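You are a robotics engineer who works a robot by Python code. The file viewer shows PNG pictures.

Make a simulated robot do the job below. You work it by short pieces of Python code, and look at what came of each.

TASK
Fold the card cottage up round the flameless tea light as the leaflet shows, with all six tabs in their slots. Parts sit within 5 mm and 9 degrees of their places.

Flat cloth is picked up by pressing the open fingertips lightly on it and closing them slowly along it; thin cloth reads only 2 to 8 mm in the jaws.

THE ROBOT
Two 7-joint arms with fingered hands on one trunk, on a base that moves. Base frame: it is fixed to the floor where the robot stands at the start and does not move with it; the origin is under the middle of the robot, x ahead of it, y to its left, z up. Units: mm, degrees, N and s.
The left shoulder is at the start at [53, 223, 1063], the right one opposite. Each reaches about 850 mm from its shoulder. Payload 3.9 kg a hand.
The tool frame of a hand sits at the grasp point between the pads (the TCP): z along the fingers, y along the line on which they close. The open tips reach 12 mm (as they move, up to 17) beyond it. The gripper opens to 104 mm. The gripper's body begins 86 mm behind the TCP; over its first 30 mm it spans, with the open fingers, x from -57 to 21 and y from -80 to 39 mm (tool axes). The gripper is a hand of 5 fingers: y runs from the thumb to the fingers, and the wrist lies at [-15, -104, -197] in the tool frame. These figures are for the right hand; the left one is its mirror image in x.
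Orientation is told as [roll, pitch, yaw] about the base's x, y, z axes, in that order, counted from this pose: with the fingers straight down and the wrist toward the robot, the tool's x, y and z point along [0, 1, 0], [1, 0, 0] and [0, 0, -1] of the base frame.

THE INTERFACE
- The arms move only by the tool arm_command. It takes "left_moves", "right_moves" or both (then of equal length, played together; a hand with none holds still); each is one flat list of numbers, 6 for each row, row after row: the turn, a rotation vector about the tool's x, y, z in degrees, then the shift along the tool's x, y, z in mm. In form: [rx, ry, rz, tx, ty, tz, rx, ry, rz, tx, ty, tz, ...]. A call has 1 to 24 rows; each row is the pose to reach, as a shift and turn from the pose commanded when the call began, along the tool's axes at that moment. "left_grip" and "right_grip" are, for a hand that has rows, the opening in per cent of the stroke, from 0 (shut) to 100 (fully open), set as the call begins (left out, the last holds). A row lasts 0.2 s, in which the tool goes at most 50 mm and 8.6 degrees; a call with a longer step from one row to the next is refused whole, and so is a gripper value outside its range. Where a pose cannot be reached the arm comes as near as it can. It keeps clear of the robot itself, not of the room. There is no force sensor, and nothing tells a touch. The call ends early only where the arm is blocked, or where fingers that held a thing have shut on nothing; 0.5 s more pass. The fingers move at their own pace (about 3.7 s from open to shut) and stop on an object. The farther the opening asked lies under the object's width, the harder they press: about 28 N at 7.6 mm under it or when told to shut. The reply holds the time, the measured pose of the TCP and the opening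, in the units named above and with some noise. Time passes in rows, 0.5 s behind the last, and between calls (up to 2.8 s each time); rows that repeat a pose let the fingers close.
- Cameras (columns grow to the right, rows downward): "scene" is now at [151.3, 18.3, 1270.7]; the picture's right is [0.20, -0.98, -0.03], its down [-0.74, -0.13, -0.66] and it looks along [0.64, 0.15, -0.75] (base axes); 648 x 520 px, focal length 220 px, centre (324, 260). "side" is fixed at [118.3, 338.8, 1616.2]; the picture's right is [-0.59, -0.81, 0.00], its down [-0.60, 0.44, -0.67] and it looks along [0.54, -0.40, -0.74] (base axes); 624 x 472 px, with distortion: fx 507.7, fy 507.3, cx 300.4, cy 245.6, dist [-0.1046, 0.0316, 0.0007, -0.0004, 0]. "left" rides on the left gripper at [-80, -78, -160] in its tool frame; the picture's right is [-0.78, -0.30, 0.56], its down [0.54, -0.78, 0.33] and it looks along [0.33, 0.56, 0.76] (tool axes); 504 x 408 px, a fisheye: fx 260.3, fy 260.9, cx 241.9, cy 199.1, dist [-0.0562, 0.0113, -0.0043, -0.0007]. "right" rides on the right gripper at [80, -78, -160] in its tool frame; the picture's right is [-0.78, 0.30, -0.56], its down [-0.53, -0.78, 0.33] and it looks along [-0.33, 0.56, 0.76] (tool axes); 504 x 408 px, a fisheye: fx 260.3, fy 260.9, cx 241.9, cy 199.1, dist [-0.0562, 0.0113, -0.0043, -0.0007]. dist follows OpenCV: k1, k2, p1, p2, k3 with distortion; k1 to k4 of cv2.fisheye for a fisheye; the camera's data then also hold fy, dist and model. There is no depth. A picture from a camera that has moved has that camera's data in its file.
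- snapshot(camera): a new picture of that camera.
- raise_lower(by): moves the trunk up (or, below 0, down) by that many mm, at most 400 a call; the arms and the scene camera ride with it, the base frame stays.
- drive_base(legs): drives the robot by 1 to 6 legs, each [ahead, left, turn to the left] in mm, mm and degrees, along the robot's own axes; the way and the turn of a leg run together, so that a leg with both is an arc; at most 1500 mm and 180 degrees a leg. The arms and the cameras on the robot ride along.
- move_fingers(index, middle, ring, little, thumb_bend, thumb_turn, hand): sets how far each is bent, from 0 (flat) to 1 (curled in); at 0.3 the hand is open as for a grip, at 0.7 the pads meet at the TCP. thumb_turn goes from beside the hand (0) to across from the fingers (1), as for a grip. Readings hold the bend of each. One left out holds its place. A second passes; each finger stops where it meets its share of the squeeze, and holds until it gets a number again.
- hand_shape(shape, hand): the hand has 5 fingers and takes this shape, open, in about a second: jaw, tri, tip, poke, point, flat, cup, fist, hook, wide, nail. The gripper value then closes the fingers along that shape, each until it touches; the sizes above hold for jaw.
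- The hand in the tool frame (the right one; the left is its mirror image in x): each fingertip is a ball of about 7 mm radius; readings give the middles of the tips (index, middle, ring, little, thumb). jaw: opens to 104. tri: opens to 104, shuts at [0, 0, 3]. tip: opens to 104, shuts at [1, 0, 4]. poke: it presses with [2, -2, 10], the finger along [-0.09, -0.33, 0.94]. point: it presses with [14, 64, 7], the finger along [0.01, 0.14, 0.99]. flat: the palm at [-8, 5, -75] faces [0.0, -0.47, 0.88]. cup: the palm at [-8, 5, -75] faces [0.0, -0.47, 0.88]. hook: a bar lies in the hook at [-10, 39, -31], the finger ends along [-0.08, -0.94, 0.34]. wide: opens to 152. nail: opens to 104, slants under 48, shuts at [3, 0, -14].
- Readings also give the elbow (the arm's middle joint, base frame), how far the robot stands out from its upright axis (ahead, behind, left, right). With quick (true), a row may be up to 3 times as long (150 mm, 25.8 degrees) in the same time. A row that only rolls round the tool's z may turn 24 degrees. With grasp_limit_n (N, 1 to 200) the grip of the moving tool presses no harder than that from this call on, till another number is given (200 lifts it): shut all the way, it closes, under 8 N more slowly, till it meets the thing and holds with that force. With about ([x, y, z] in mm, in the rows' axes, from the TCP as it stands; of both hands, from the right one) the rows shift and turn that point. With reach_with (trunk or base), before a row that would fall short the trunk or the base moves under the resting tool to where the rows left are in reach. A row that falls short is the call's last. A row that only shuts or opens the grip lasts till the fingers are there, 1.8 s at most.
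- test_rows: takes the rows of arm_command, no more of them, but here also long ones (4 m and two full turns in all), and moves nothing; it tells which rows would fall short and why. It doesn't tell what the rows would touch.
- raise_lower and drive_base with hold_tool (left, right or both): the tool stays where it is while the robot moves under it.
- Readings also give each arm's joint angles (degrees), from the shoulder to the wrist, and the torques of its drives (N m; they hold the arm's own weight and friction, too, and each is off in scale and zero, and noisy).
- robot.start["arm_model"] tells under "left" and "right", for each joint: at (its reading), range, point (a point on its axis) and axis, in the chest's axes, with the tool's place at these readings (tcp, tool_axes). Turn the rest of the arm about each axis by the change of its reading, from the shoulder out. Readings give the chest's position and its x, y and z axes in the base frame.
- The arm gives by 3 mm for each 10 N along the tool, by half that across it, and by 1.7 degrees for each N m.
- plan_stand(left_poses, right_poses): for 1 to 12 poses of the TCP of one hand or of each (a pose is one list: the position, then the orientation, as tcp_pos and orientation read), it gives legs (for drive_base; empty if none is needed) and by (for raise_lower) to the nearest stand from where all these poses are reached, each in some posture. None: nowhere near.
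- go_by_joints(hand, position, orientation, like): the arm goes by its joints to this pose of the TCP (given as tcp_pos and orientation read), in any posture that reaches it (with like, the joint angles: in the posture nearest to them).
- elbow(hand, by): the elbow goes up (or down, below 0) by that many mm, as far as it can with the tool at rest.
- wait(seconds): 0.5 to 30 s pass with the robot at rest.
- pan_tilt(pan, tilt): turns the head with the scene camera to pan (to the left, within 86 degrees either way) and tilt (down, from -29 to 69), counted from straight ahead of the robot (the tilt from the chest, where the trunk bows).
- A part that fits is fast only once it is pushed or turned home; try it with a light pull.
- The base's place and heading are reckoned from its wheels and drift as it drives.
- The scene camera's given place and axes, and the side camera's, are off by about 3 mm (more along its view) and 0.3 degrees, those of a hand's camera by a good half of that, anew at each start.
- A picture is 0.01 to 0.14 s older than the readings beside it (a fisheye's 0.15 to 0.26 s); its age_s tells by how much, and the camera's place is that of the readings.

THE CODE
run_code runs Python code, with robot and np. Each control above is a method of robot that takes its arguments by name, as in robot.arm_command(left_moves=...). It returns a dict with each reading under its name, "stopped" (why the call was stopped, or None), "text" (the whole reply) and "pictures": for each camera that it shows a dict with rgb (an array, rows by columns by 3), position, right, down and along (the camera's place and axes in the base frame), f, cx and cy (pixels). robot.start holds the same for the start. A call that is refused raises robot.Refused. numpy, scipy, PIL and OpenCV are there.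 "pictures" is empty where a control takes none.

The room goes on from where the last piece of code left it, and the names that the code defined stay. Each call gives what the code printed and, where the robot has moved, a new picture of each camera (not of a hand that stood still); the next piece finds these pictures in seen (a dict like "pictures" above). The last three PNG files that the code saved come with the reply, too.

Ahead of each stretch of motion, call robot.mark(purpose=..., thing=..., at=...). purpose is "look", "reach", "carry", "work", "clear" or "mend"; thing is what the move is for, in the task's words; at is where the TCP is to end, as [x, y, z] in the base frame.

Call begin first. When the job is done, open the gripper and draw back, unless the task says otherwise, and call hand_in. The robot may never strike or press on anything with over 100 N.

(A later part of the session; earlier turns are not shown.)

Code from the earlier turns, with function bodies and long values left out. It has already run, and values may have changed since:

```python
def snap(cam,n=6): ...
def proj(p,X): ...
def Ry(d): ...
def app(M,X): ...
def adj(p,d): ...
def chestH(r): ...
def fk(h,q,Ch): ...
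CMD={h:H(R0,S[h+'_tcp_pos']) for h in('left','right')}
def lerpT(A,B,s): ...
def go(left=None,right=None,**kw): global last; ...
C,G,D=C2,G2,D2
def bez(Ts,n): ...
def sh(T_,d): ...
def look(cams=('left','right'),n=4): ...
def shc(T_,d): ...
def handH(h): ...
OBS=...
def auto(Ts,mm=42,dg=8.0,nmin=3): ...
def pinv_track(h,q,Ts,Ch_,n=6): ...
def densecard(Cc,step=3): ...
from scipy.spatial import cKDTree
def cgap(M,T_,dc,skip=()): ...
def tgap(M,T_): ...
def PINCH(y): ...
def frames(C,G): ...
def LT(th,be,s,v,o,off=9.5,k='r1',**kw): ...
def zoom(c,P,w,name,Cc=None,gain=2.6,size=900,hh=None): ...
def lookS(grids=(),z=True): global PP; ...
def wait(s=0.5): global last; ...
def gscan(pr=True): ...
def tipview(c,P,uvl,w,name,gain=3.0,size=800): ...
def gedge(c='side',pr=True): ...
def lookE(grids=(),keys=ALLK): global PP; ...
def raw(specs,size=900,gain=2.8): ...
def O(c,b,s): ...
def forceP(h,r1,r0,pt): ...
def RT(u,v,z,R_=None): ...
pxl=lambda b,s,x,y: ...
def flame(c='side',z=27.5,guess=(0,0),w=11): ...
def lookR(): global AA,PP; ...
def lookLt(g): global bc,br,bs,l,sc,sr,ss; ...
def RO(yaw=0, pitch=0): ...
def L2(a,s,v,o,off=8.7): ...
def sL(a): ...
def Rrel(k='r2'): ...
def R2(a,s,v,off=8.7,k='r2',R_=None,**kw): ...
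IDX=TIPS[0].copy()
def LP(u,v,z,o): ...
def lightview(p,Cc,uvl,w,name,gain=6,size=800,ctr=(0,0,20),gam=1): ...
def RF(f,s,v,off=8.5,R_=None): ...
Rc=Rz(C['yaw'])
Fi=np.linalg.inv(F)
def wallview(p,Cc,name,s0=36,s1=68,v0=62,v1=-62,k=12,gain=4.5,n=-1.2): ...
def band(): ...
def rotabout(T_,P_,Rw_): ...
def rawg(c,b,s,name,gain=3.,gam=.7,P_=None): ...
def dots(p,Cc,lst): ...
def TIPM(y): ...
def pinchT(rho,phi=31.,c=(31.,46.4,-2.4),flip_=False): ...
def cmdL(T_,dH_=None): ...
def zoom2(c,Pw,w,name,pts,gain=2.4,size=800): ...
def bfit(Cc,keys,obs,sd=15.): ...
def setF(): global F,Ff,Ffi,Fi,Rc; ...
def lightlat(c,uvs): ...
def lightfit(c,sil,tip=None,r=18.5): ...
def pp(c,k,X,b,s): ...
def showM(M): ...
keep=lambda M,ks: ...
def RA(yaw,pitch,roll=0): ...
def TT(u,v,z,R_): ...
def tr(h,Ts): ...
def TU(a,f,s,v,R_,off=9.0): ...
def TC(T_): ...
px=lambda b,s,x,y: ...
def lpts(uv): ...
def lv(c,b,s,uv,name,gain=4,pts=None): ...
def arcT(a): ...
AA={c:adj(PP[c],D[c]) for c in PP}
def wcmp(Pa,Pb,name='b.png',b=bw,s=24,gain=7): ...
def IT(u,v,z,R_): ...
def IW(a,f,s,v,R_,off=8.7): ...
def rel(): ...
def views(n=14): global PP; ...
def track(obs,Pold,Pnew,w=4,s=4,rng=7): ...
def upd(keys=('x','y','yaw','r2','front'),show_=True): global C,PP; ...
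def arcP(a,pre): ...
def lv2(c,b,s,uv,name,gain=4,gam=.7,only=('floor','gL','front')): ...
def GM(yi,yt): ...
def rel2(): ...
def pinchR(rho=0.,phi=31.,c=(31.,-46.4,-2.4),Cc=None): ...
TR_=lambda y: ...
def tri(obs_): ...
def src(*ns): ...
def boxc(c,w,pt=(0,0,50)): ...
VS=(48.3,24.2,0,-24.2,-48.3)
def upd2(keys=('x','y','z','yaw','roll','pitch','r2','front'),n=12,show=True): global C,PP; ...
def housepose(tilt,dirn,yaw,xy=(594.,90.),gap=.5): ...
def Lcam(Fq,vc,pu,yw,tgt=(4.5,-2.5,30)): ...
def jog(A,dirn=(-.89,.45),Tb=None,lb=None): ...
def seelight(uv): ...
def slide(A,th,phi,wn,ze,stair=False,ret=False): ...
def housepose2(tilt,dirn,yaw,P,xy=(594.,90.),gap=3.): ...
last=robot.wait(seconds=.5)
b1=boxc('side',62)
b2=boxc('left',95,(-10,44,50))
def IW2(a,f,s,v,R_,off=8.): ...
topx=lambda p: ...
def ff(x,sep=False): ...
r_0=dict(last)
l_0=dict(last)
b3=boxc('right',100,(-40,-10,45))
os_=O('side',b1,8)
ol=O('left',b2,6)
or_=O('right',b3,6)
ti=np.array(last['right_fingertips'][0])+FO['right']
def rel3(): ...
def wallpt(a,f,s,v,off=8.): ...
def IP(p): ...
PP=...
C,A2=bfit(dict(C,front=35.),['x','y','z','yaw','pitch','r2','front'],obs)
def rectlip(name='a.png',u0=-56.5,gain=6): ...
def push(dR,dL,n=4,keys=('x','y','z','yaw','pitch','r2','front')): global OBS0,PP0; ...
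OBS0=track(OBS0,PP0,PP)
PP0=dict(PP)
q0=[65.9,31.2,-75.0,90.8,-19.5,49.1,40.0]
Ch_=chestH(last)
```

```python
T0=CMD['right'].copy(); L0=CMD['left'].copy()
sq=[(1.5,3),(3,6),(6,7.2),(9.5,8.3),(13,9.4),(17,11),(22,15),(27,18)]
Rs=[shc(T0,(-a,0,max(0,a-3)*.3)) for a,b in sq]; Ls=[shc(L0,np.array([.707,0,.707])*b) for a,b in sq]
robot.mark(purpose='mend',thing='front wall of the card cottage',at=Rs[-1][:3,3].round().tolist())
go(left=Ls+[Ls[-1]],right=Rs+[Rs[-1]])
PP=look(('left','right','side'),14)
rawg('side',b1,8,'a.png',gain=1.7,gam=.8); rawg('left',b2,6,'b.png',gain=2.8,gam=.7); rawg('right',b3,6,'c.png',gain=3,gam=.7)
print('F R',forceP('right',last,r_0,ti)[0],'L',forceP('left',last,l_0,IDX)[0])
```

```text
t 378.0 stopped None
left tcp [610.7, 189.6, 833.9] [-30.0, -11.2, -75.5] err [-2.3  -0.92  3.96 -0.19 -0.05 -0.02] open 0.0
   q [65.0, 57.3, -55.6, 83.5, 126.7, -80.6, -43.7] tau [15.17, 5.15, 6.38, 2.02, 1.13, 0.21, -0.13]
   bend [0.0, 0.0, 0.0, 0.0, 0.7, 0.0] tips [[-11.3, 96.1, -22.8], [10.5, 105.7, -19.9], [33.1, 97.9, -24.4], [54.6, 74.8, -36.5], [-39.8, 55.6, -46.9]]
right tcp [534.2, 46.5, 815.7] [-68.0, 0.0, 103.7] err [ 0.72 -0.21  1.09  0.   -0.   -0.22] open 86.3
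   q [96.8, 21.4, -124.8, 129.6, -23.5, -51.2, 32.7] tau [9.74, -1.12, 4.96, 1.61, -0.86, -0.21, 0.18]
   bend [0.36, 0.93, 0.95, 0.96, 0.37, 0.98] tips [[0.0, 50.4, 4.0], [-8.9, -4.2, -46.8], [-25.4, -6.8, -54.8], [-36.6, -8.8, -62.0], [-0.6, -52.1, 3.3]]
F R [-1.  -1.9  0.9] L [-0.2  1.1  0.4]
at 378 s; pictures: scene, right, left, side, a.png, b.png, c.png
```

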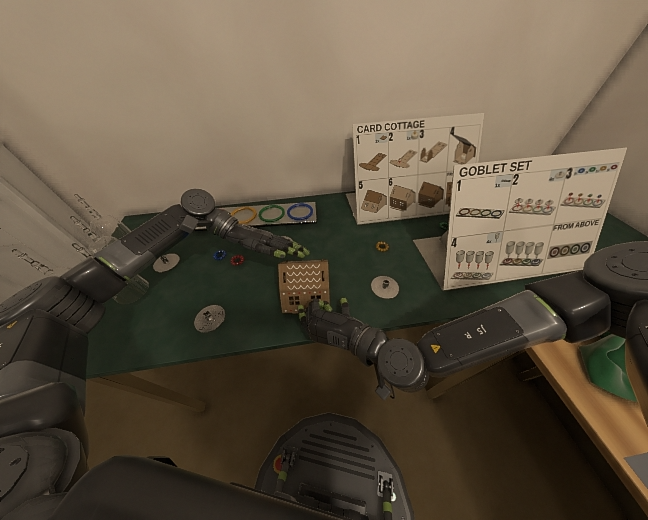

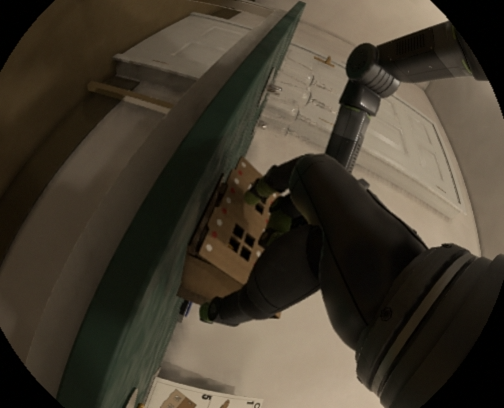

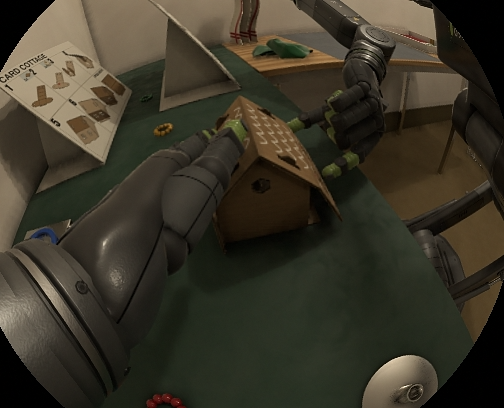

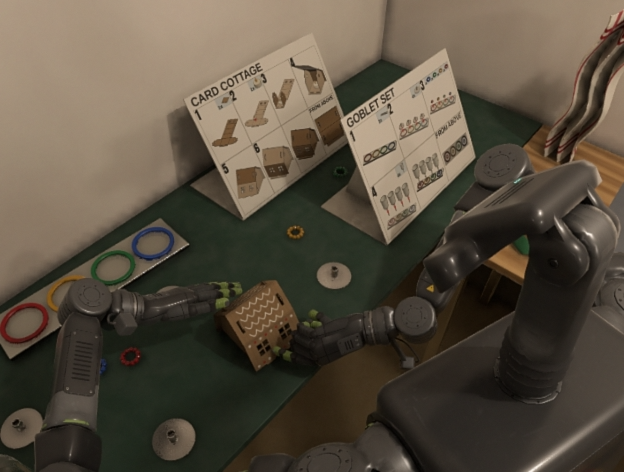

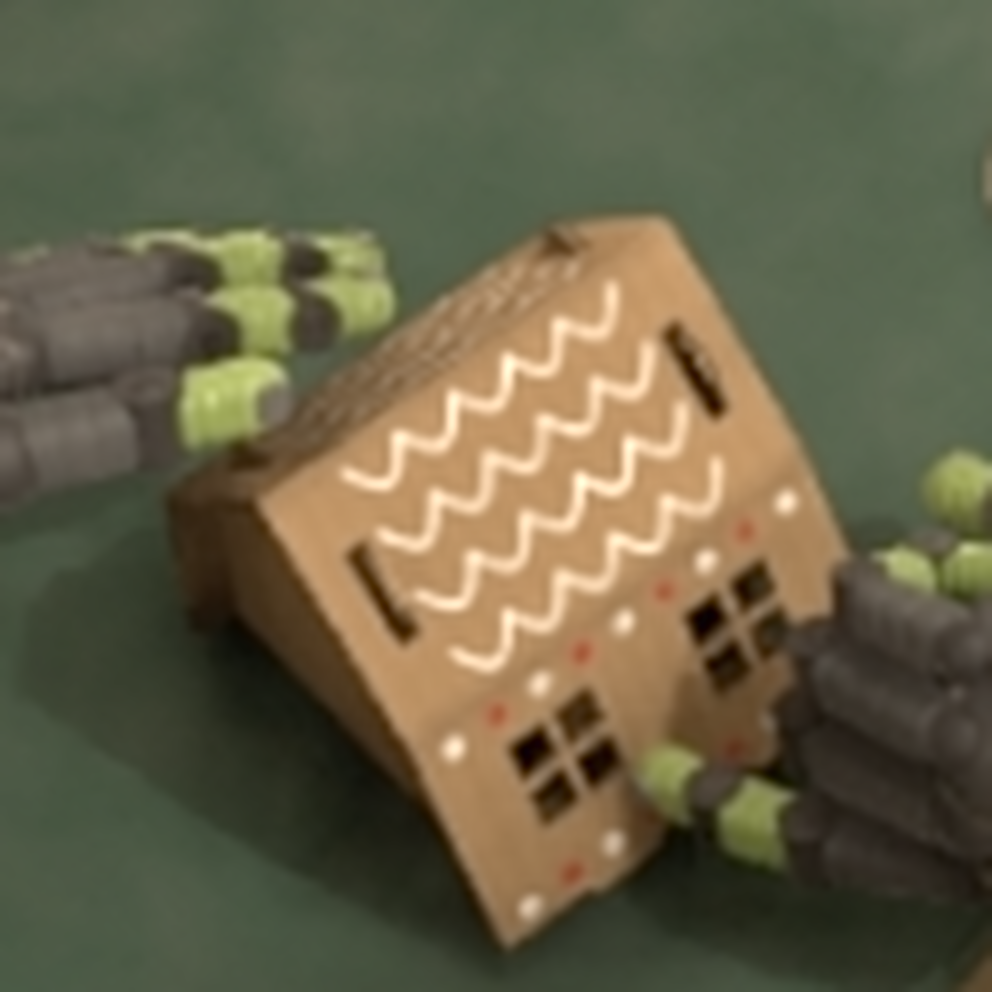

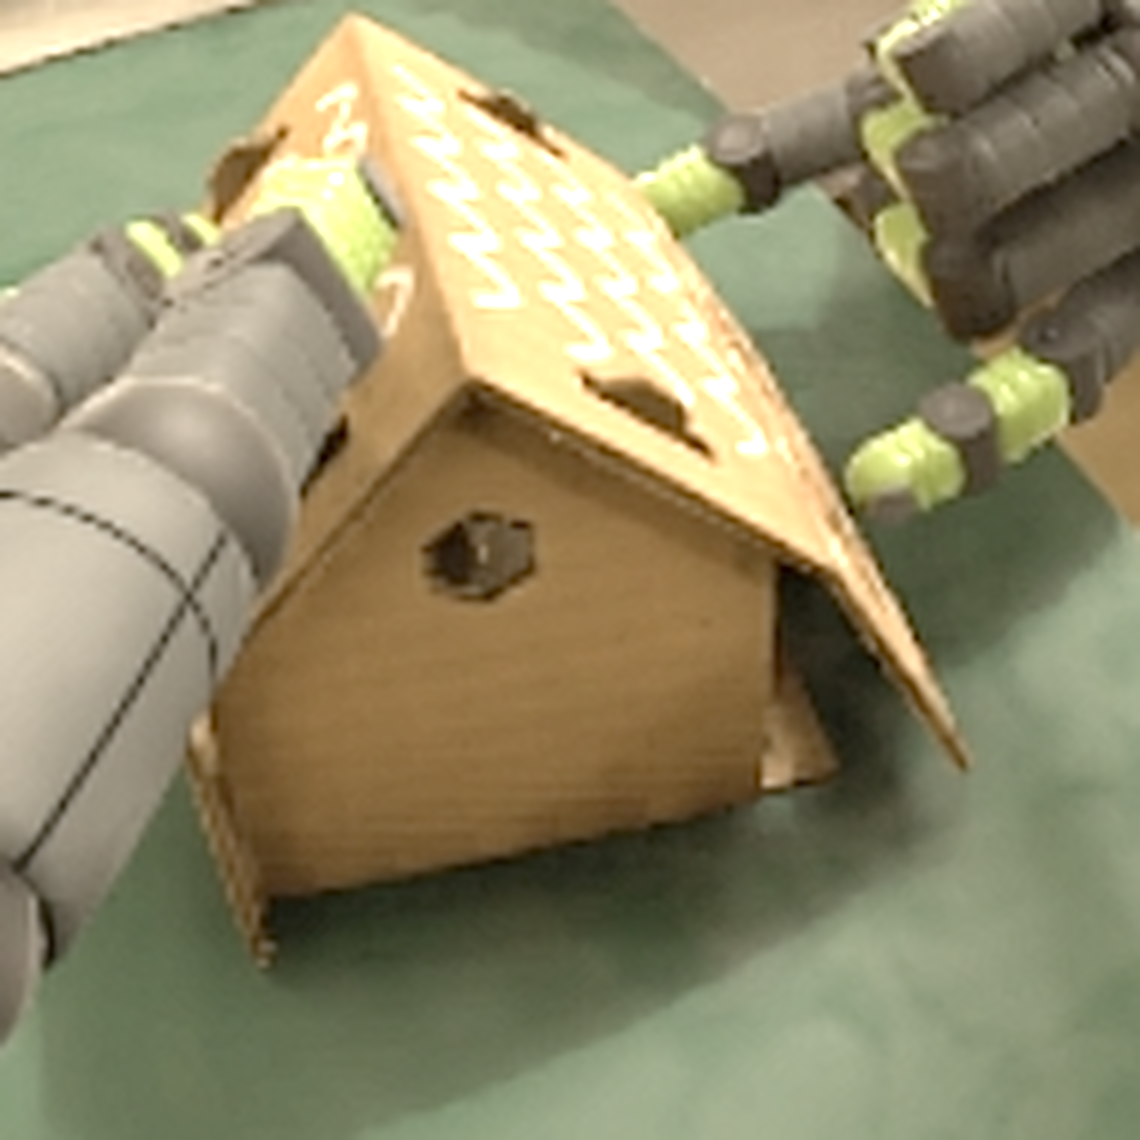

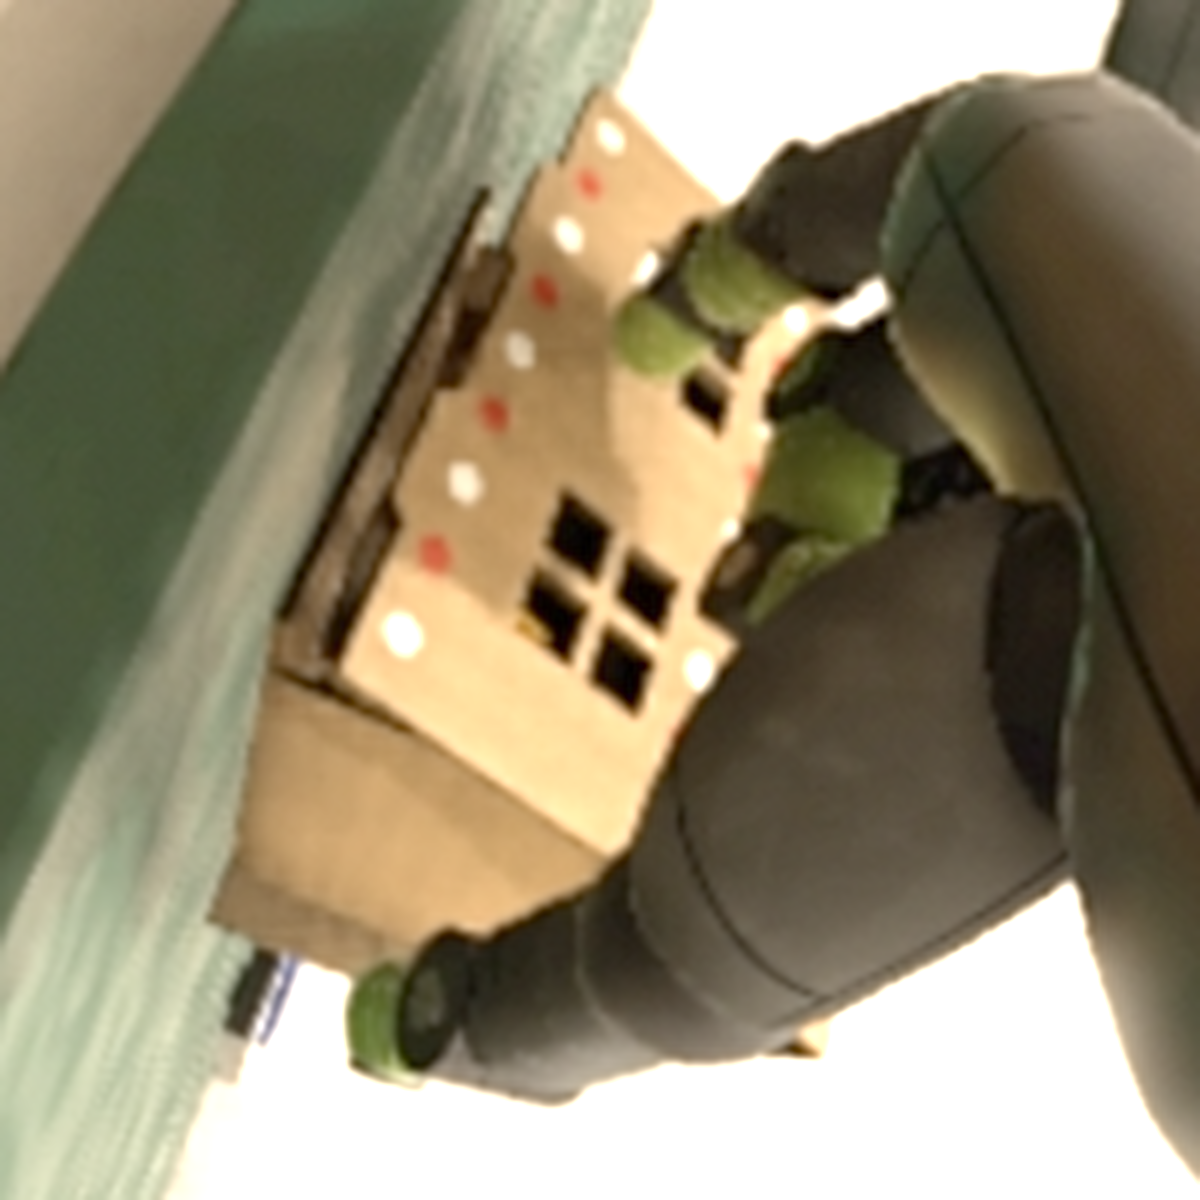

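```python
obs=[os_('front',[6.7,v,-1.2],*p) for v,p in zip(VS,[(454,749),(540,684),(624,622),(706,560),(786,501)])]
obs+=[os_('front',[52.8,v,-1.2],*p) for v,p in zip(VS,[(530,906),(613,843)])]
obs+=[os_('r2',[0,57.5,-1.2],259,498),os_('r2',[0,-57.5,-1.2],668,217),os_('back',[0,57.5,0],198,634)]
obs+=[ol('gL',[66.3,0,-1.2],479,556),ol('front',[58.6,57.5,0],967,769),ol('floor',[-56.5,44.2,1.2],838,770),ol('back',[0,57.5,0],262,968),ol('r2',[62.3,57.5,0],830,580),ol('gL',[0,42.6,-1.2],759,795),ol('r1',[62.3,57.5,0],470,382),ol('r2',[0,-57.5,-1.2],350,14)]
obs+=[or_('front',[52.8,v,-1.2],*p) for v,p in zip(VS,[(610,135),(568,234),(520,350),(465,483),(402,634)])]
obs+=[or_('front',[6.7,-24.2,-1.2],699,668),or_('floor',[-56.5,-44.2,0],280,618),or_('floor',[-56.5,44.2,0],486,189),or_('back',[0,-57.5,0],208,920)]
C,A2=bfit(dict(C,front=21.,pitch=0.),['x','y','z','yaw','r2','front'],obs); setF(); AA.update(A2); OBS0=obs; PP0=dict(PP); rel3()
AA['left']['rgb']=snap('left',40)['rgb']
u=proj(AA['left'],app(frames(C,G)['gL'],[65.3,0,0])); bw=(int(u[0])-14,int(u[1])-14,int(u[0])+14,int(u[1])+14)
lv2('left',bw,27,(2,0),'a.png',gain=6,gam=.65,only=('gL','floor'))
# cmd->actual offset in the pinch posture, from the release at t=366
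WOFF3=np.array([-2.0,-1.0,2.5])
def PR(c,rho=7,phi=29): return shc(pinchR(rho,phi,c),-WOFF3)
Tp=PR((38,-55,-2.5)); T0=CMD['right']
T1=shc(T0,(-18,-4,16)); T2=shc(lerpT(Tp,T0,.3),(-42,-38,24)); T3=shc(Tp,(-10,-26,2))
pth=auto([T0,T1,T2,T3,Tp],mm=30,dg=7); dc=densecard(C)
qs=pinv_track('right',last['right_joint angles'],pth,chestH(last))
for i,(T_,q) in enumerate(zip(pth,qs)):
    y_=max(24,51-2.9*(i+1)); M_=TR_(y_); Tr_=shc(T_,WOFF3)
    print(i,app(Fi@Tr_,[0,y_,4]).round(),cgap(M_,Tr_,dc),tgap(M_,Tr_),q.round())
print(tr('right',pth)[:30])
```

```text
{'x': 600.5, 'y': 94.0, 'z': 785.1, 'yaw': 6.1, 'r2': 88.0, 'front': 17.6} [-0.1 -0.4 -0.1 -0.2 -0.1 -0.3 -0.1 -0.2 -0.1 -0.2  0.1 -0.1  0.1 -0.2  0.   0.7  0.   0.5 -0.1  0.5  0.5  0.7 -0.   0.2 -0.2  0.2  0.4 -1.  -0.4 -0.6  0.5
  0.6 -0.4 -0.1 -0.1 -0.1  0.   0.4  0.1  0.3  0.1  0.1  0.1 -0.1  0.3 -0.1 -0.3  0.5 -0.3 -0.3 -0.1 -0.8  0.2  0. ]
R idx on wall [ 41.2  10.8 -12.5] floor [-76.8  10.8  32.2] cmd [-76.2   8.8  25.4] | L [[33.7, 2.3, -16.3], [12.3, -7.1, -21.8], [66.0, 46.6, -21.5]]
tab tip [-74.9  -0.    7.7] F R [-1.1 -1.8  0.9] L [-0.2  1.2  0.4]
0 [-79.   7.  32.] (5.2, 'idx0', 'front') (25, 'idx0', 122, 'thumb0') [  97.   22. -125.  130.  -23.  -51.   33.]
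1 [-81.   2.  35.] (8.6, 'idx0', 'front') (28, 'thumb0', 125, 'thumb0') [  97.   23. -125.  130.  -24.  -49.   33.]
2 [-83.  -3.  40.] (13.0, 'idx0', 'front') (30, 'thumb0', 126, 'thumb0') [  98.   24. -125.  131.  -25.  -46.   34.]
3 [-86.  -9.  45.] (17.9, 'idx0', 'front') (34, 'thumb0', 127, 'thumb0') [  99.   27. -124.  131.  -26.  -41.   37.]
4 [-88. -16.  52.] (22.9, 'idx0', 'front') (38, 'thumb0', 126, 'thumb0') [  99.   31. -123.  130.  -29.  -33.   40.]
5 [-89. -24.  59.] (24.1, 'thumb0', 'front') (42, 'thumb0', 124, 'thumb0') [  97.   35. -119.  128.  -33.  -23.   44.]
6 [-89. -32.  66.] (24.8, 'thumb0', 'front') (46, 'thumb0', 121, 'thumb0') [  92.   40. -111.  125.  -38.  -10.   49.]
7 [-87. -41.  72.] (25.0, 'thumb0', 'front') (50, 'thumb0', 119, 'thumb0') [ 83.  44. -99. 121. -40.   5.  50.]
8 [-84. -48.  78.] (24.5, 'thumb0', 'front') (54, 'thumb0', 117, 'thumb0') [ 75.  44. -88. 116. -36.  19.  47.]
9 [-80. -54.  84.] (24.2, 'thumb0', 'front') (56, 'thumb0', 100, 'wrist0') [ 72.  42. -83. 110. -30.  30.  44.]
10 [-75. -57.  88.] (23.5, 'thumb0', 'r2') (58, 'thumb0', 75, 'wrist0') [ 70.  40. -80. 104. -26.  39.  43.]
11 [-70. -59.  92.] (22.2, 'thumb0', 'r2') (25, 'cam1', 52, 'wrist0') [ 70.  37. -78.  98. -23.  47.  42.]
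12 [-65. -60.  94.] (20.3, 'thumb0', 'r2') (22, 'cam1', 34, 'wrist0') [ 69.  35. -78.  92. -20.  53.  42.]
13 [-60. -59.  95.] (18.1, 'thumb0', 'r2') (18, 'cam1', 21, 'wrist0') [ 69.  32. -77.  87. -19.  58.  42.]
14 [-55. -57.  96.] (16.0, 'thumb0', 'r2') (15, 'cam1', 14, 'wrist0') [ 70.  30. -77.  83. -18.  62.  42.]
15 [-51. -55.  96.] (14.3, 'thumb0', 'r2') (13, 'cam1', 11, 'wrist0') [ 70.  28. -77.  81. -17.  64.  42.]
16 [-48. -52.  96.] (13.0, 'thumb0', 'r2') (11, 'cam1', 11, 'wrist0') [ 70.  27. -77.  79. -17.  66.  42.]
17 [-46. -49.  96.] (12.2, 'thumb0', 'r2') (10, 'cam1', 12, 'wrist0') [ 70.  26. -77.  77. -16.  67.  42.]
18 [-45. -47.  96.] (11.3, 'idx0', 'gR') (10, 'cam1', 14, 'wrist0') [ 70.  25. -77.  77. -16.  67.  42.]
19 [-44. -45.  96.] (10.6, 'idx0', 'gR') (10, 'cam1', 15, 'wrist0') [ 70.  25. -77.  76. -16.  67.  42.]
20 [-44. -44.  96.] (10.5, 'idx0', 'gR') (9, 'cam1', 15, 'wrist0') [ 70.  25. -77.  76. -16.  67.  42.]
every row is in reach
right fi
at 378 s; pictures: scene, side, a.png
```

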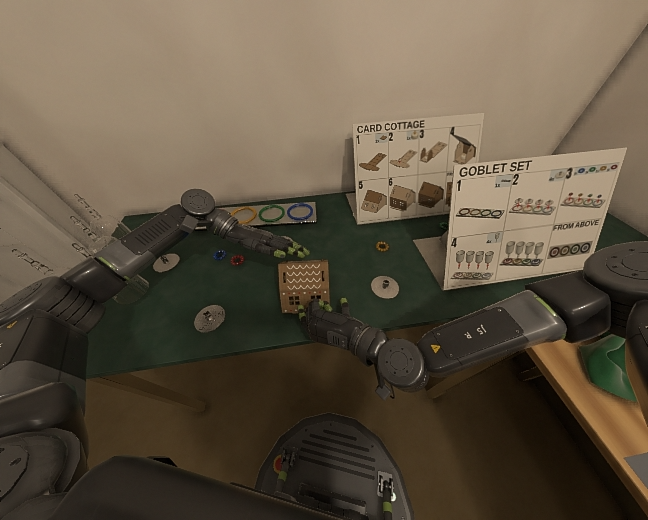

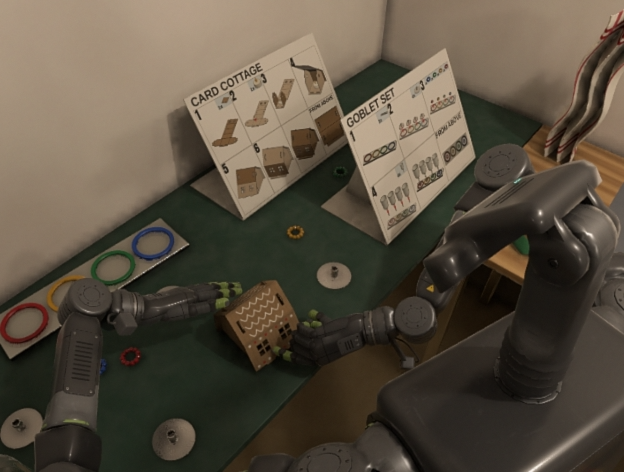

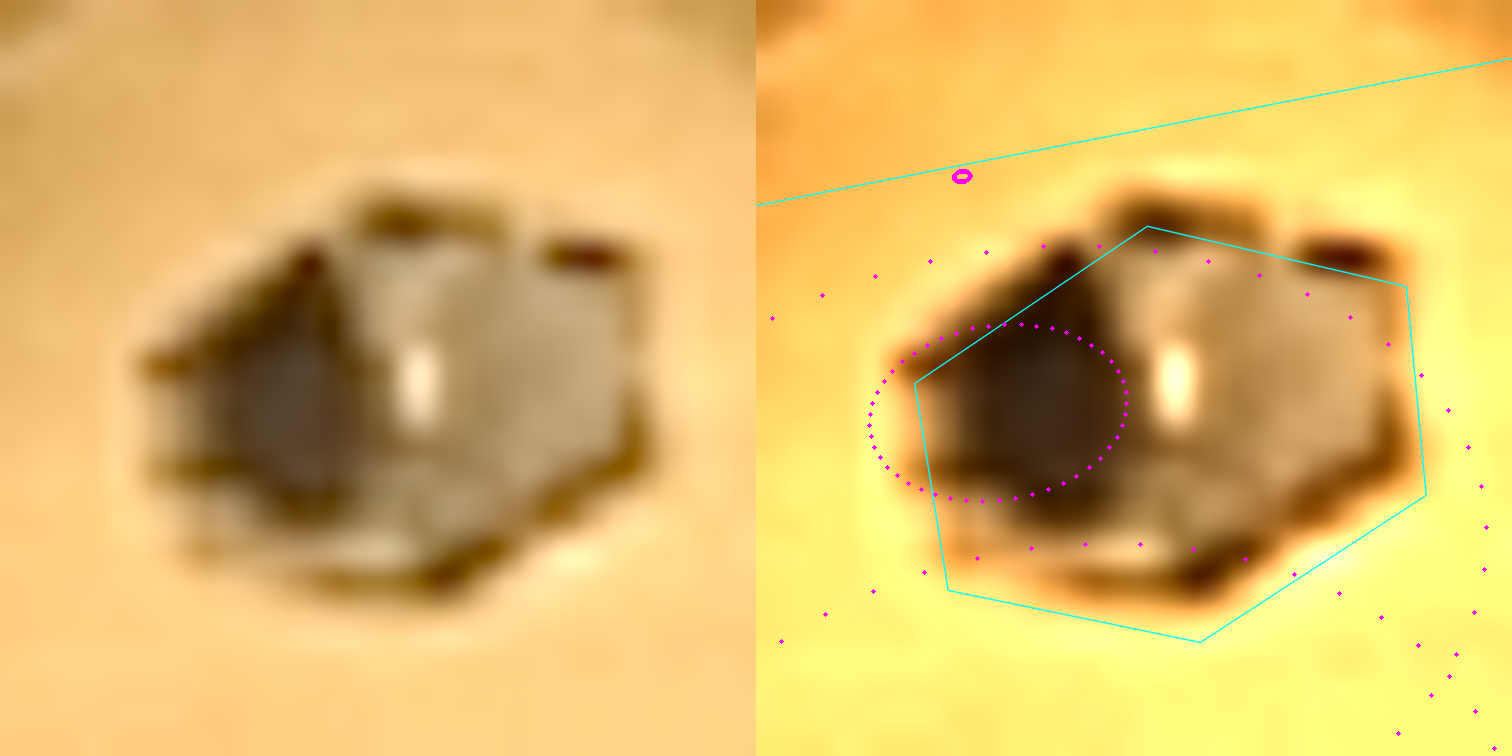

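```python
kd=cKDTree(OBS); Ch_=chestH(last)
def armgap(q):
    T_,p=fk('right',q,Ch_); a=np.linspace(p[5],p[3],25); return int((kd.query(a)[0]-np.linspace(45,42,25)).min()),int(p[3][2])
def PR(c,rho=1,phi=33,tau=4):
    T_=pinchR(rho,phi,c); P_=app(frames(C,G)['r2'],c); return shc(rotabout(T_,P_,Rc@Ry(tau)@Rc.T),-WOFF3)
for rho,phi,tau in ((7,29,0),(3,33,0),(1,33,4),(0,32,5),(-2,32,7),(-2,34,5)):
    T_=PR((30,-49,-1.4),rho,phi,tau); q=pinv_track('right',q0,[T_],Ch_)[0]
    print(rho,phi,tau,tgap(TR_(11),shc(T_,WOFF3)),armgap(q),app(np.linalg.inv(frames(C,G)['r2'])@shc(T_,WOFF3),np.array([[0,10,4.4],[0,-10,2.8]])).round(1).tolist())
print('earlier',armgap(q0))
```

```text
7 29 0 (14, 'cam1', 20, 'wrist0') (27, 919) [[30.0, -43.9, -10.1], [30.0, -53.7, 7.4]]
3 33 0 (14, 'cam1', 25, 'wrist0') (36, 916) [[30.0, -43.3, -9.7], [30.0, -54.3, 7.1]]
1 33 4 (14, 'cam1', 26, 'wrist0') (36, 912) [[29.4, -43.3, -9.7], [30.6, -54.3, 7.1]]
0 32 5 (10, 'cam1', 24, 'wrist0') (35, 908) [[29.3, -43.5, -9.8], [30.7, -54.2, 7.2]]
-2 32 7 (8, 'cam1', 26, 'wrist0') (36, 904) [[29.0, -43.5, -9.7], [31.0, -54.2, 7.1]]
-2 34 5 (10, 'cam1', 29, 'wrist0') (41, 907) [[29.3, -43.2, -9.6], [30.7, -54.5, 7.0]]
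earlier (54, 909)
at 378 s; pictures: none, as the robot has not moved
```

```python
def PR(c,rho=2,phi=32.5,tau=3):
    T_=pinchR(rho,phi,c); P_=app(frames(C,G)['r2'],c); return shc(rotabout(T_,P_,Rc@Ry(tau)@Rc.T),-WOFF3)
Tp=PR((33,-52,-2.2)); T0=CMD['right']
T1=shc(T0,(-18,-4,16)); T2=shc(lerpT(Tp,T0,.3),(-40,-40,24)); T3=shc(Tp,(-18,-18,0))
pth=auto([T0,T1,T2,T3,Tp],mm=36,dg=8.3)
g=[(cgap(TR_(max(23,51-2.9*(i+1))),shc(T_,WOFF3),dc)[0],)+tgap(TR_(23),shc(T_,WOFF3))[::2] for i,T_ in enumerate(pth)]; print(g)
if min(x[0] for x in g)>3.5 and min(x[2] for x in g)>18:
    robot.mark(purpose='mend',thing='roof of the card cottage',at=Tp[:3,3].round().tolist())
    go(right=pth,right_grip=27)
    PP=look(('left','right','side'),14); AA['right']=adj(PP['right'],D['right']); b3=(93,155,313,375)
    rawg('side',b1,8,'a.png',gain=1.7,gam=.8); rawg('left',(235,75,315,145),14,'b.png',gain=2.4,gam=.7); rawg('right',b3,5,'c.png',gain=3,gam=.7)
```

```text
[(6.0, 26, 145), (10.6, 29, 145), (16.4, 34, 143), (22.6, 39, 139), (26.2, 45, 134), (26.8, 50, 128), (26.1, 54, 123), (24.1, 58, 115), (20.8, 60, 86), (17.0, 25, 61), (13.7, 21, 42), (10.7, 17, 30), (9.0, 15, 24), (8.5, 13, 22), (8.8, 13, 22), (9.2, 12, 22), (8.9, 12, 23)]
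t 381.8 stopped None
left tcp [610.7, 189.6, 833.9] [-30.2, -11.3, -75.4] err [-2.3  -0.92  3.96 -0.34  0.11  0.04] open 0.0
   q [64.9, 57.3, -55.7, 83.5, 126.7, -80.6, -43.8] tau [14.66, 5.31, 6.39, 1.99, 1.1, 0.17, -0.13]
   bend [0.02, 0.0, 0.0, 0.0, 0.7, 0.0] tips [[-11.1, 93.2, -19.8], [10.5, 105.7, -19.9], [33.1, 97.9, -24.4], [54.6, 74.8, -36.5], [-39.8, 55.6, -46.9]]
right tcp [582.3, 37.8, 868.7] [-58.9, -42.4, 145.9] err [ 0.49  0.11  1.38  0.05 -0.47 -0.54] open 26.6
   q [65.1, 27.1, -71.3, 82.7, -21.5, 59.0, 44.8] tau [12.64, -0.72, 5.47, 2.35, 0.53, 0.21, 0.18]
   bend [0.59, 0.93, 0.95, 0.96, 0.59, 1.0] tips [[-0.7, 21.6, 4.0], [-8.4, -3.9, -47.7], [-25.4, -6.8, -54.8], [-35.5, -7.7, -62.2], [0.9, -21.7, 2.9]]
at 382 s; pictures: scene, right, side, a.png, b.png, c.png
```

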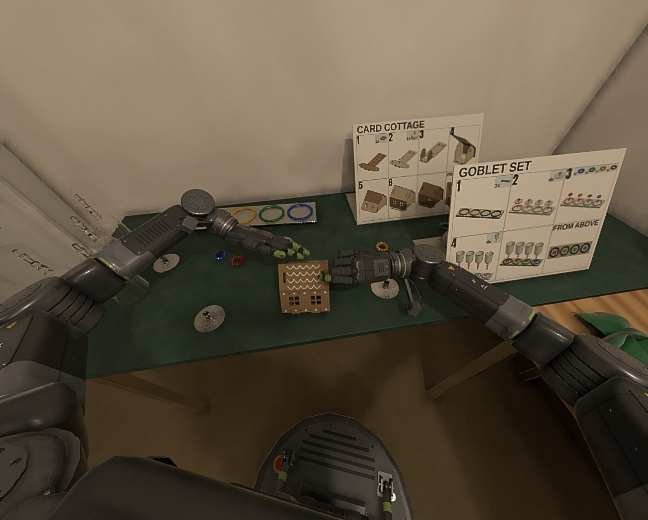

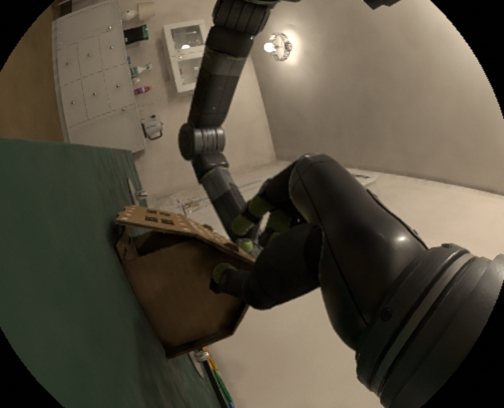

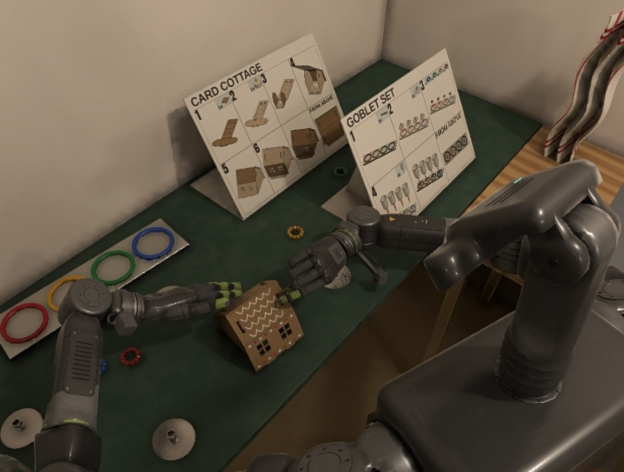

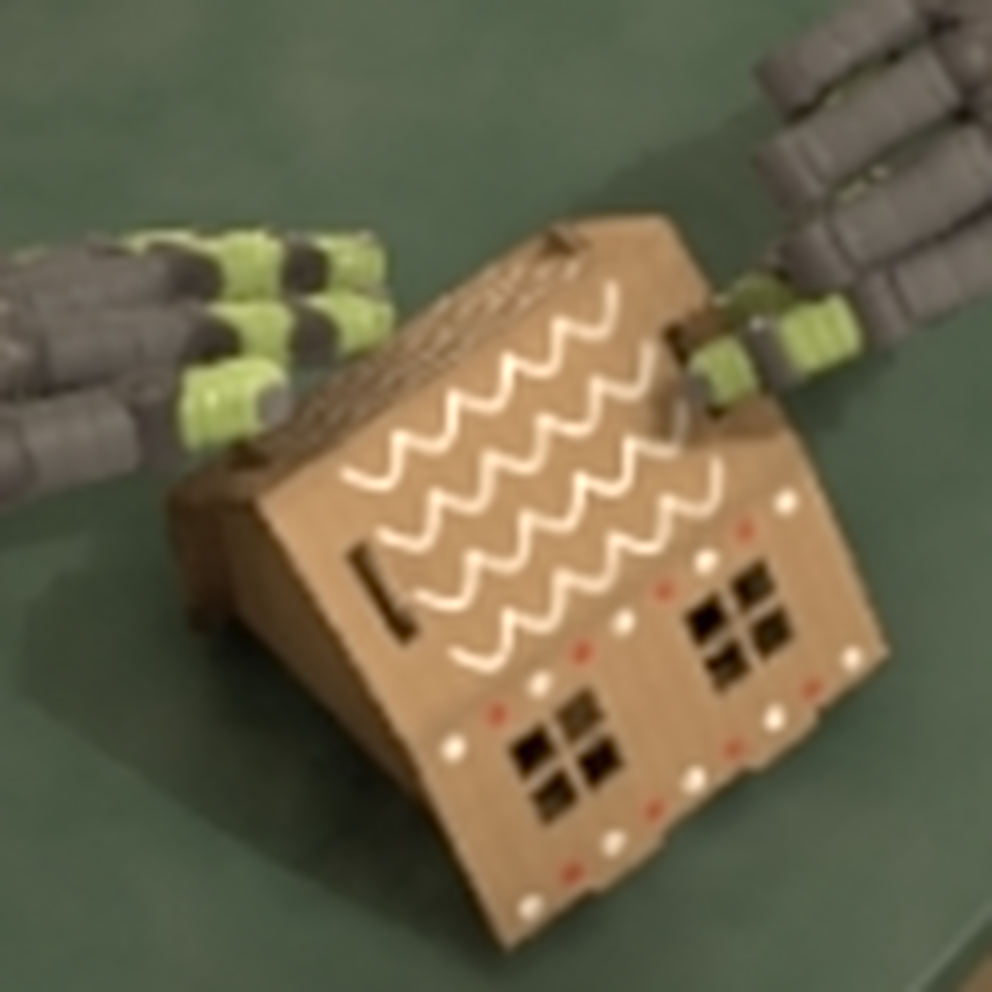

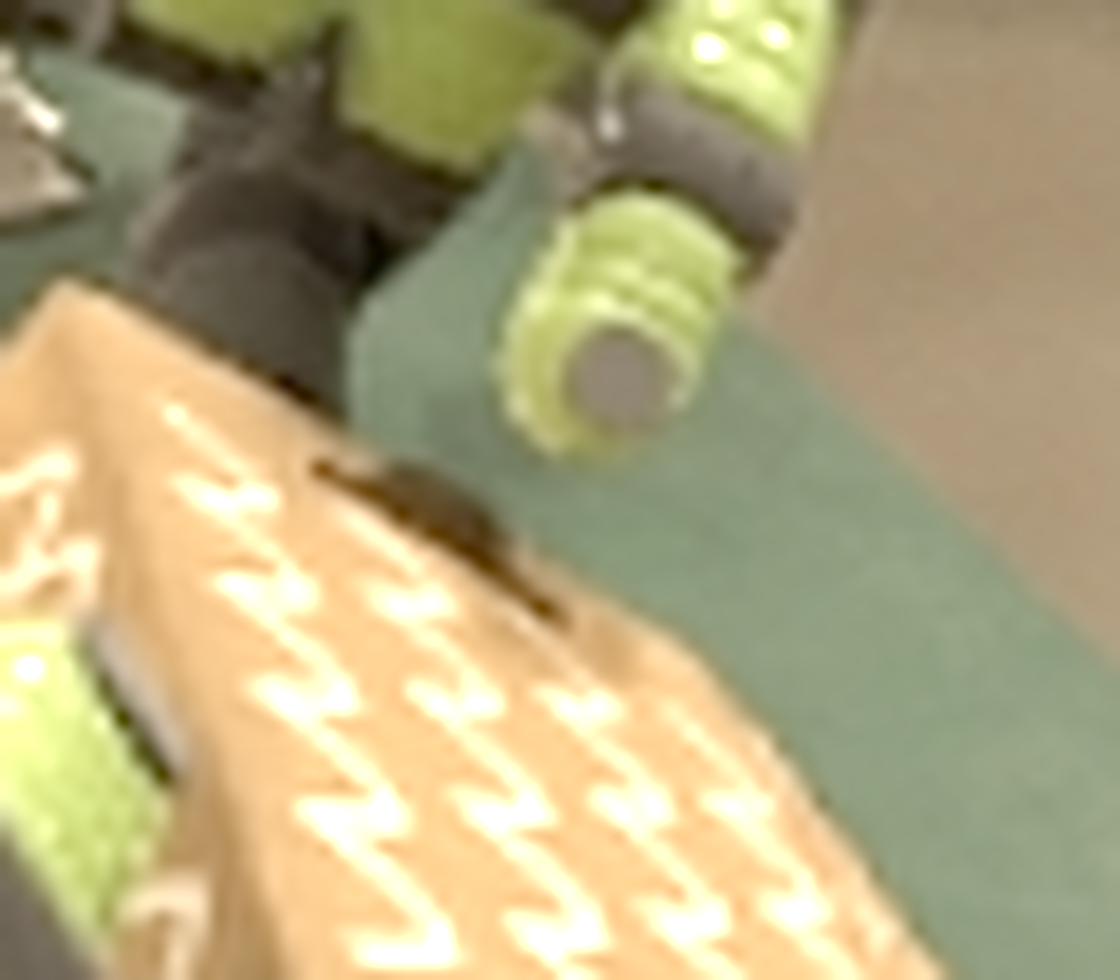

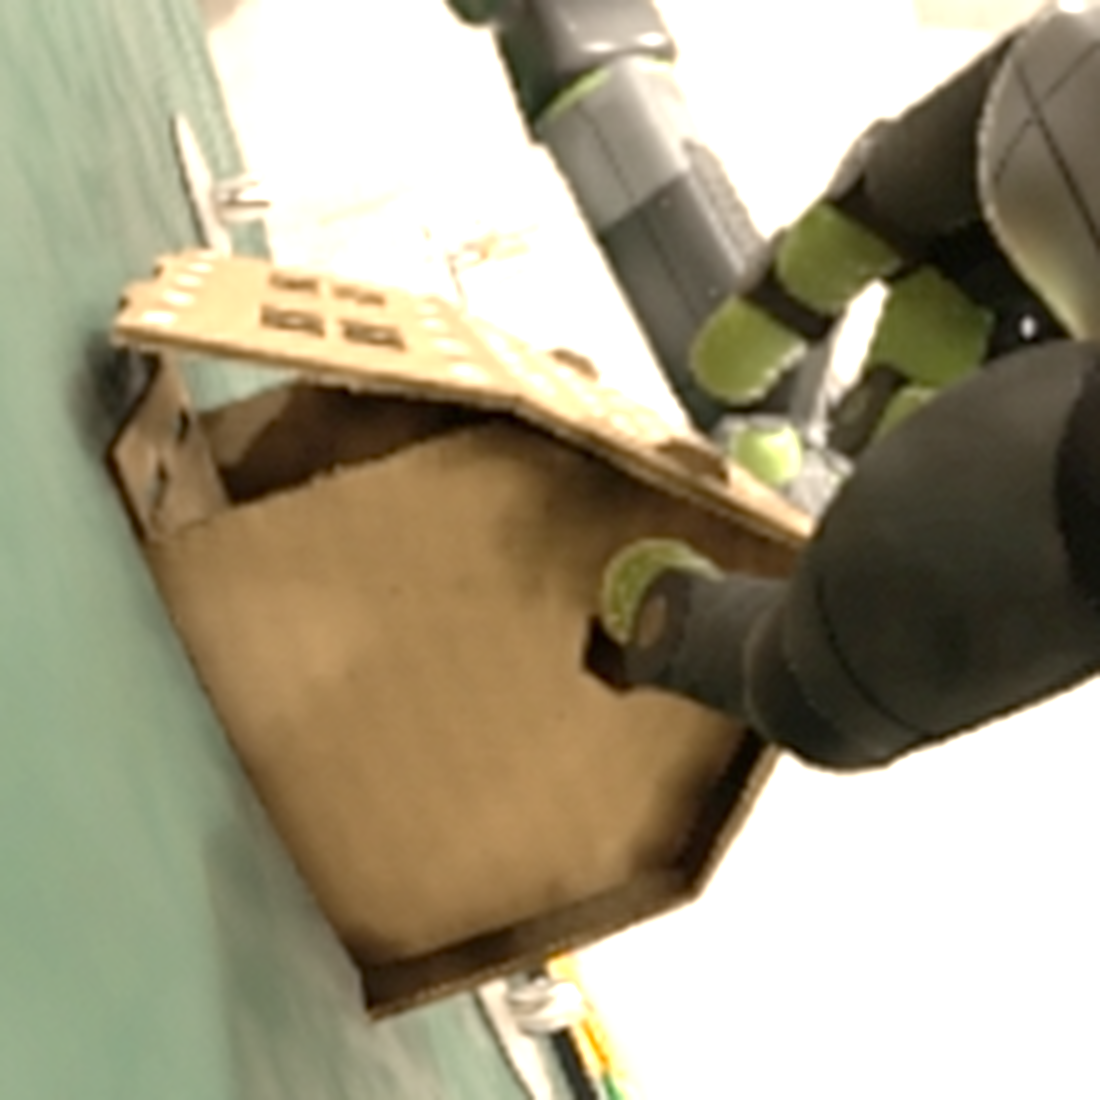

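```python
or_=O('right',b3,5)
obs=[o for o in track([o for o in OBS0 if o[0]!='right'],PP0,PP)]
obs+=[os_('front',[52.8,v,-1.2],*p) for v,p in zip(VS[2:],[(694,780),(773,718),(852,658)])]
obs+=[or_('gR',[57.7,0,-1.2],580,658),or_('front',[58.6,-57.5,0],114,330),or_('front',[52.8,-48.3,-1.2],160,317),or_('front',[6.7,-48.3,-1.2],466,372),or_('floor',[-56.5,-44.2,0],110,455),or_('back',[0,-57.5,0],370,1016),or_('back',[60.5,-57.5,-1.2],698,894)]
C,A2=bfit(C,['x','y','z','yaw','r2','front'],obs); setF(); AA.update(A2); OBS0=obs; PP0=dict(PP); rel2()
M2=np.linalg.inv(frames(C,G)['r2']); bq=(235,75,315,145)
X,e=tri([('left',px(bq,14,597,368)),('right',px(b3,5,728,362)),('side',px(b1,8,708,383))]); print('ball',app(M2,X).round(1),e)
X,e=tri([('left',px(bq,14,455,487)),('right',px(b3,5,702,445)),('side',px(b1,8,697,368))]); print('tab top',app(M2,X).round(1),e)
print((M2@handH('right')).round(2))
```

```text
{'x': 601.4, 'y': 93.7, 'z': 783.9, 'yaw': 6.0, 'r2': 87.7, 'front': 18.1} [-0.1 -0.5 -0.2 -0.3 -0.2 -0.3 -0.1 -0.2 -0.2 -0.2  0.  -0.2 -0.   0.7  0.2  0.8 -0.1  0.5  0.4  0.7 -0.   0.1 -0.1  0.2  0.3 -1.1 -0.2 -0.6  0.4  0.6 -0.5
 -0.  -0.1  0.2  0.1 -0.3  0.1 -0.2 -0.  -0.2 -0.3  0.2  0.1 -0.4  0.5  0.3  0.3  0.6 -1.  -0.4 -0.3 -1.   0.6  0.2]
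R idx/thumb in r2 [[31.7, -43.1, -22.8], [35.1, -64.7, 14.7]] by cmd [[31.3, -39.9, -23.3], [34.7, -61.3, 14.3]]
L card [[30.2, 4.6, 90.6], [50.8, -6.9, 82.5], [12.7, 46.8, 120.4]]
L tips in r1 [[32.6, 4.6, -13.0], [12.3, -6.9, -21.8], [-8.5, 2.4, -30.2], [66.1, 46.8, -21.5]]
ball [ 31.  -39.2 -20. ] [-0.7  0.9  0.1 -0.8  0.2 -0.6]
tab top [ 30.1 -44.1  -6. ] [-0.3  0.3 -0.1 -0.4  0.1 -0.4]
[[  1.    -0.04   0.05  29.7 ]
 [ -0.02   0.47   0.88 -54.67]
 [ -0.06  -0.88   0.47  -7.18]
 [  0.     0.     0.     1.  ]]
at 382 s; pictures: none, as the robot has not moved
```

```python
Tq=sh(CMD['right'],frames(C,G)['r2'][:3,:3]@np.array([-1.8,3.9,1.0]))
go(right=bez([CMD['right'],Tq],3)+[Tq]*4,right_grip=0,grasp_limit_n=3)
upd2(show=False); rel2(); print((np.linalg.inv(frames(C,G)['r2'])@handH('right')).round(2))
rawg('side',b1,8,'a.png',gain=1.7,gam=.8); rawg('left',bq,14,'b.png',gain=2.4,gam=.7); rawg('right',b3,5,'c.png',gain=3,gam=.7)
```

```text
t 383.5 stopped None
left tcp [610.7, 189.6, 833.8] [-30.2, -11.3, -75.4] err [-2.3  -0.92  3.86 -0.34  0.11  0.04] open 0.0
   q [64.9, 57.2, -55.7, 83.4, 126.7, -80.6, -43.8] tau [15.02, 5.09, 6.38, 1.87, 1.09, 0.14, -0.12]
   bend [0.01, 0.0, 0.0, 0.0, 0.7, 0.0] tips [[-11.9, 93.2, -20.8], [10.5, 105.7, -19.9], [33.1, 97.9, -24.4], [54.6, 74.8, -36.5], [-39.8, 55.6, -46.9]]
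right tcp [582.5, 41.5, 868.4] [-58.9, -42.7, 146.0] err [-0.89 -0.28  0.61  0.21 -0.22 -0.44] open 2.9
   q [65.3, 26.5, -71.3, 82.2, -21.5, 59.0, 44.9] tau [12.04, -0.05, 5.05, 1.8, 0.23, 0.07, 0.16]
   bend [0.66, 0.96, 0.98, 0.99, 0.66, 1.0] tips [[1.1, 7.9, 5.4], [-9.0, -3.7, -52.8], [-25.1, -6.8, -59.2], [-35.4, -8.0, -65.4], [-0.5, -14.0, 2.9]]
26 pts, max 1.1 {'x': 603.3, 'y': 93.6, 'z': 783.9, 'yaw': 6.7, 'roll': 0.4, 'pitch': -0.2, 'r2': 87.6, 'front': 18.1}
R idx/thumb in r2 [[34.0, -44.2, -10.9], [33.3, -56.9, 7.1]] by cmd [[33.1, -40.0, -11.3], [32.4, -52.7, 6.8]]
L card [[27.9, 4.6, 92.0], [48.6, -7.3, 82.7], [11.1, 46.8, 120.5]]
L tips in r1 [[34.8, 5.3, -12.5], [13.7, -6.8, -20.6], [-7.3, 2.2, -29.0], [66.7, 47.6, -20.6]]
[[  1.    -0.05   0.05  29.54]
 [ -0.02   0.48   0.88 -50.5 ]
 [ -0.06  -0.87   0.48  -7.98]
 [  0.     0.     0.     1.  ]]
at 384 s; pictures: scene, right, side, a.png, b.png, c.png
```

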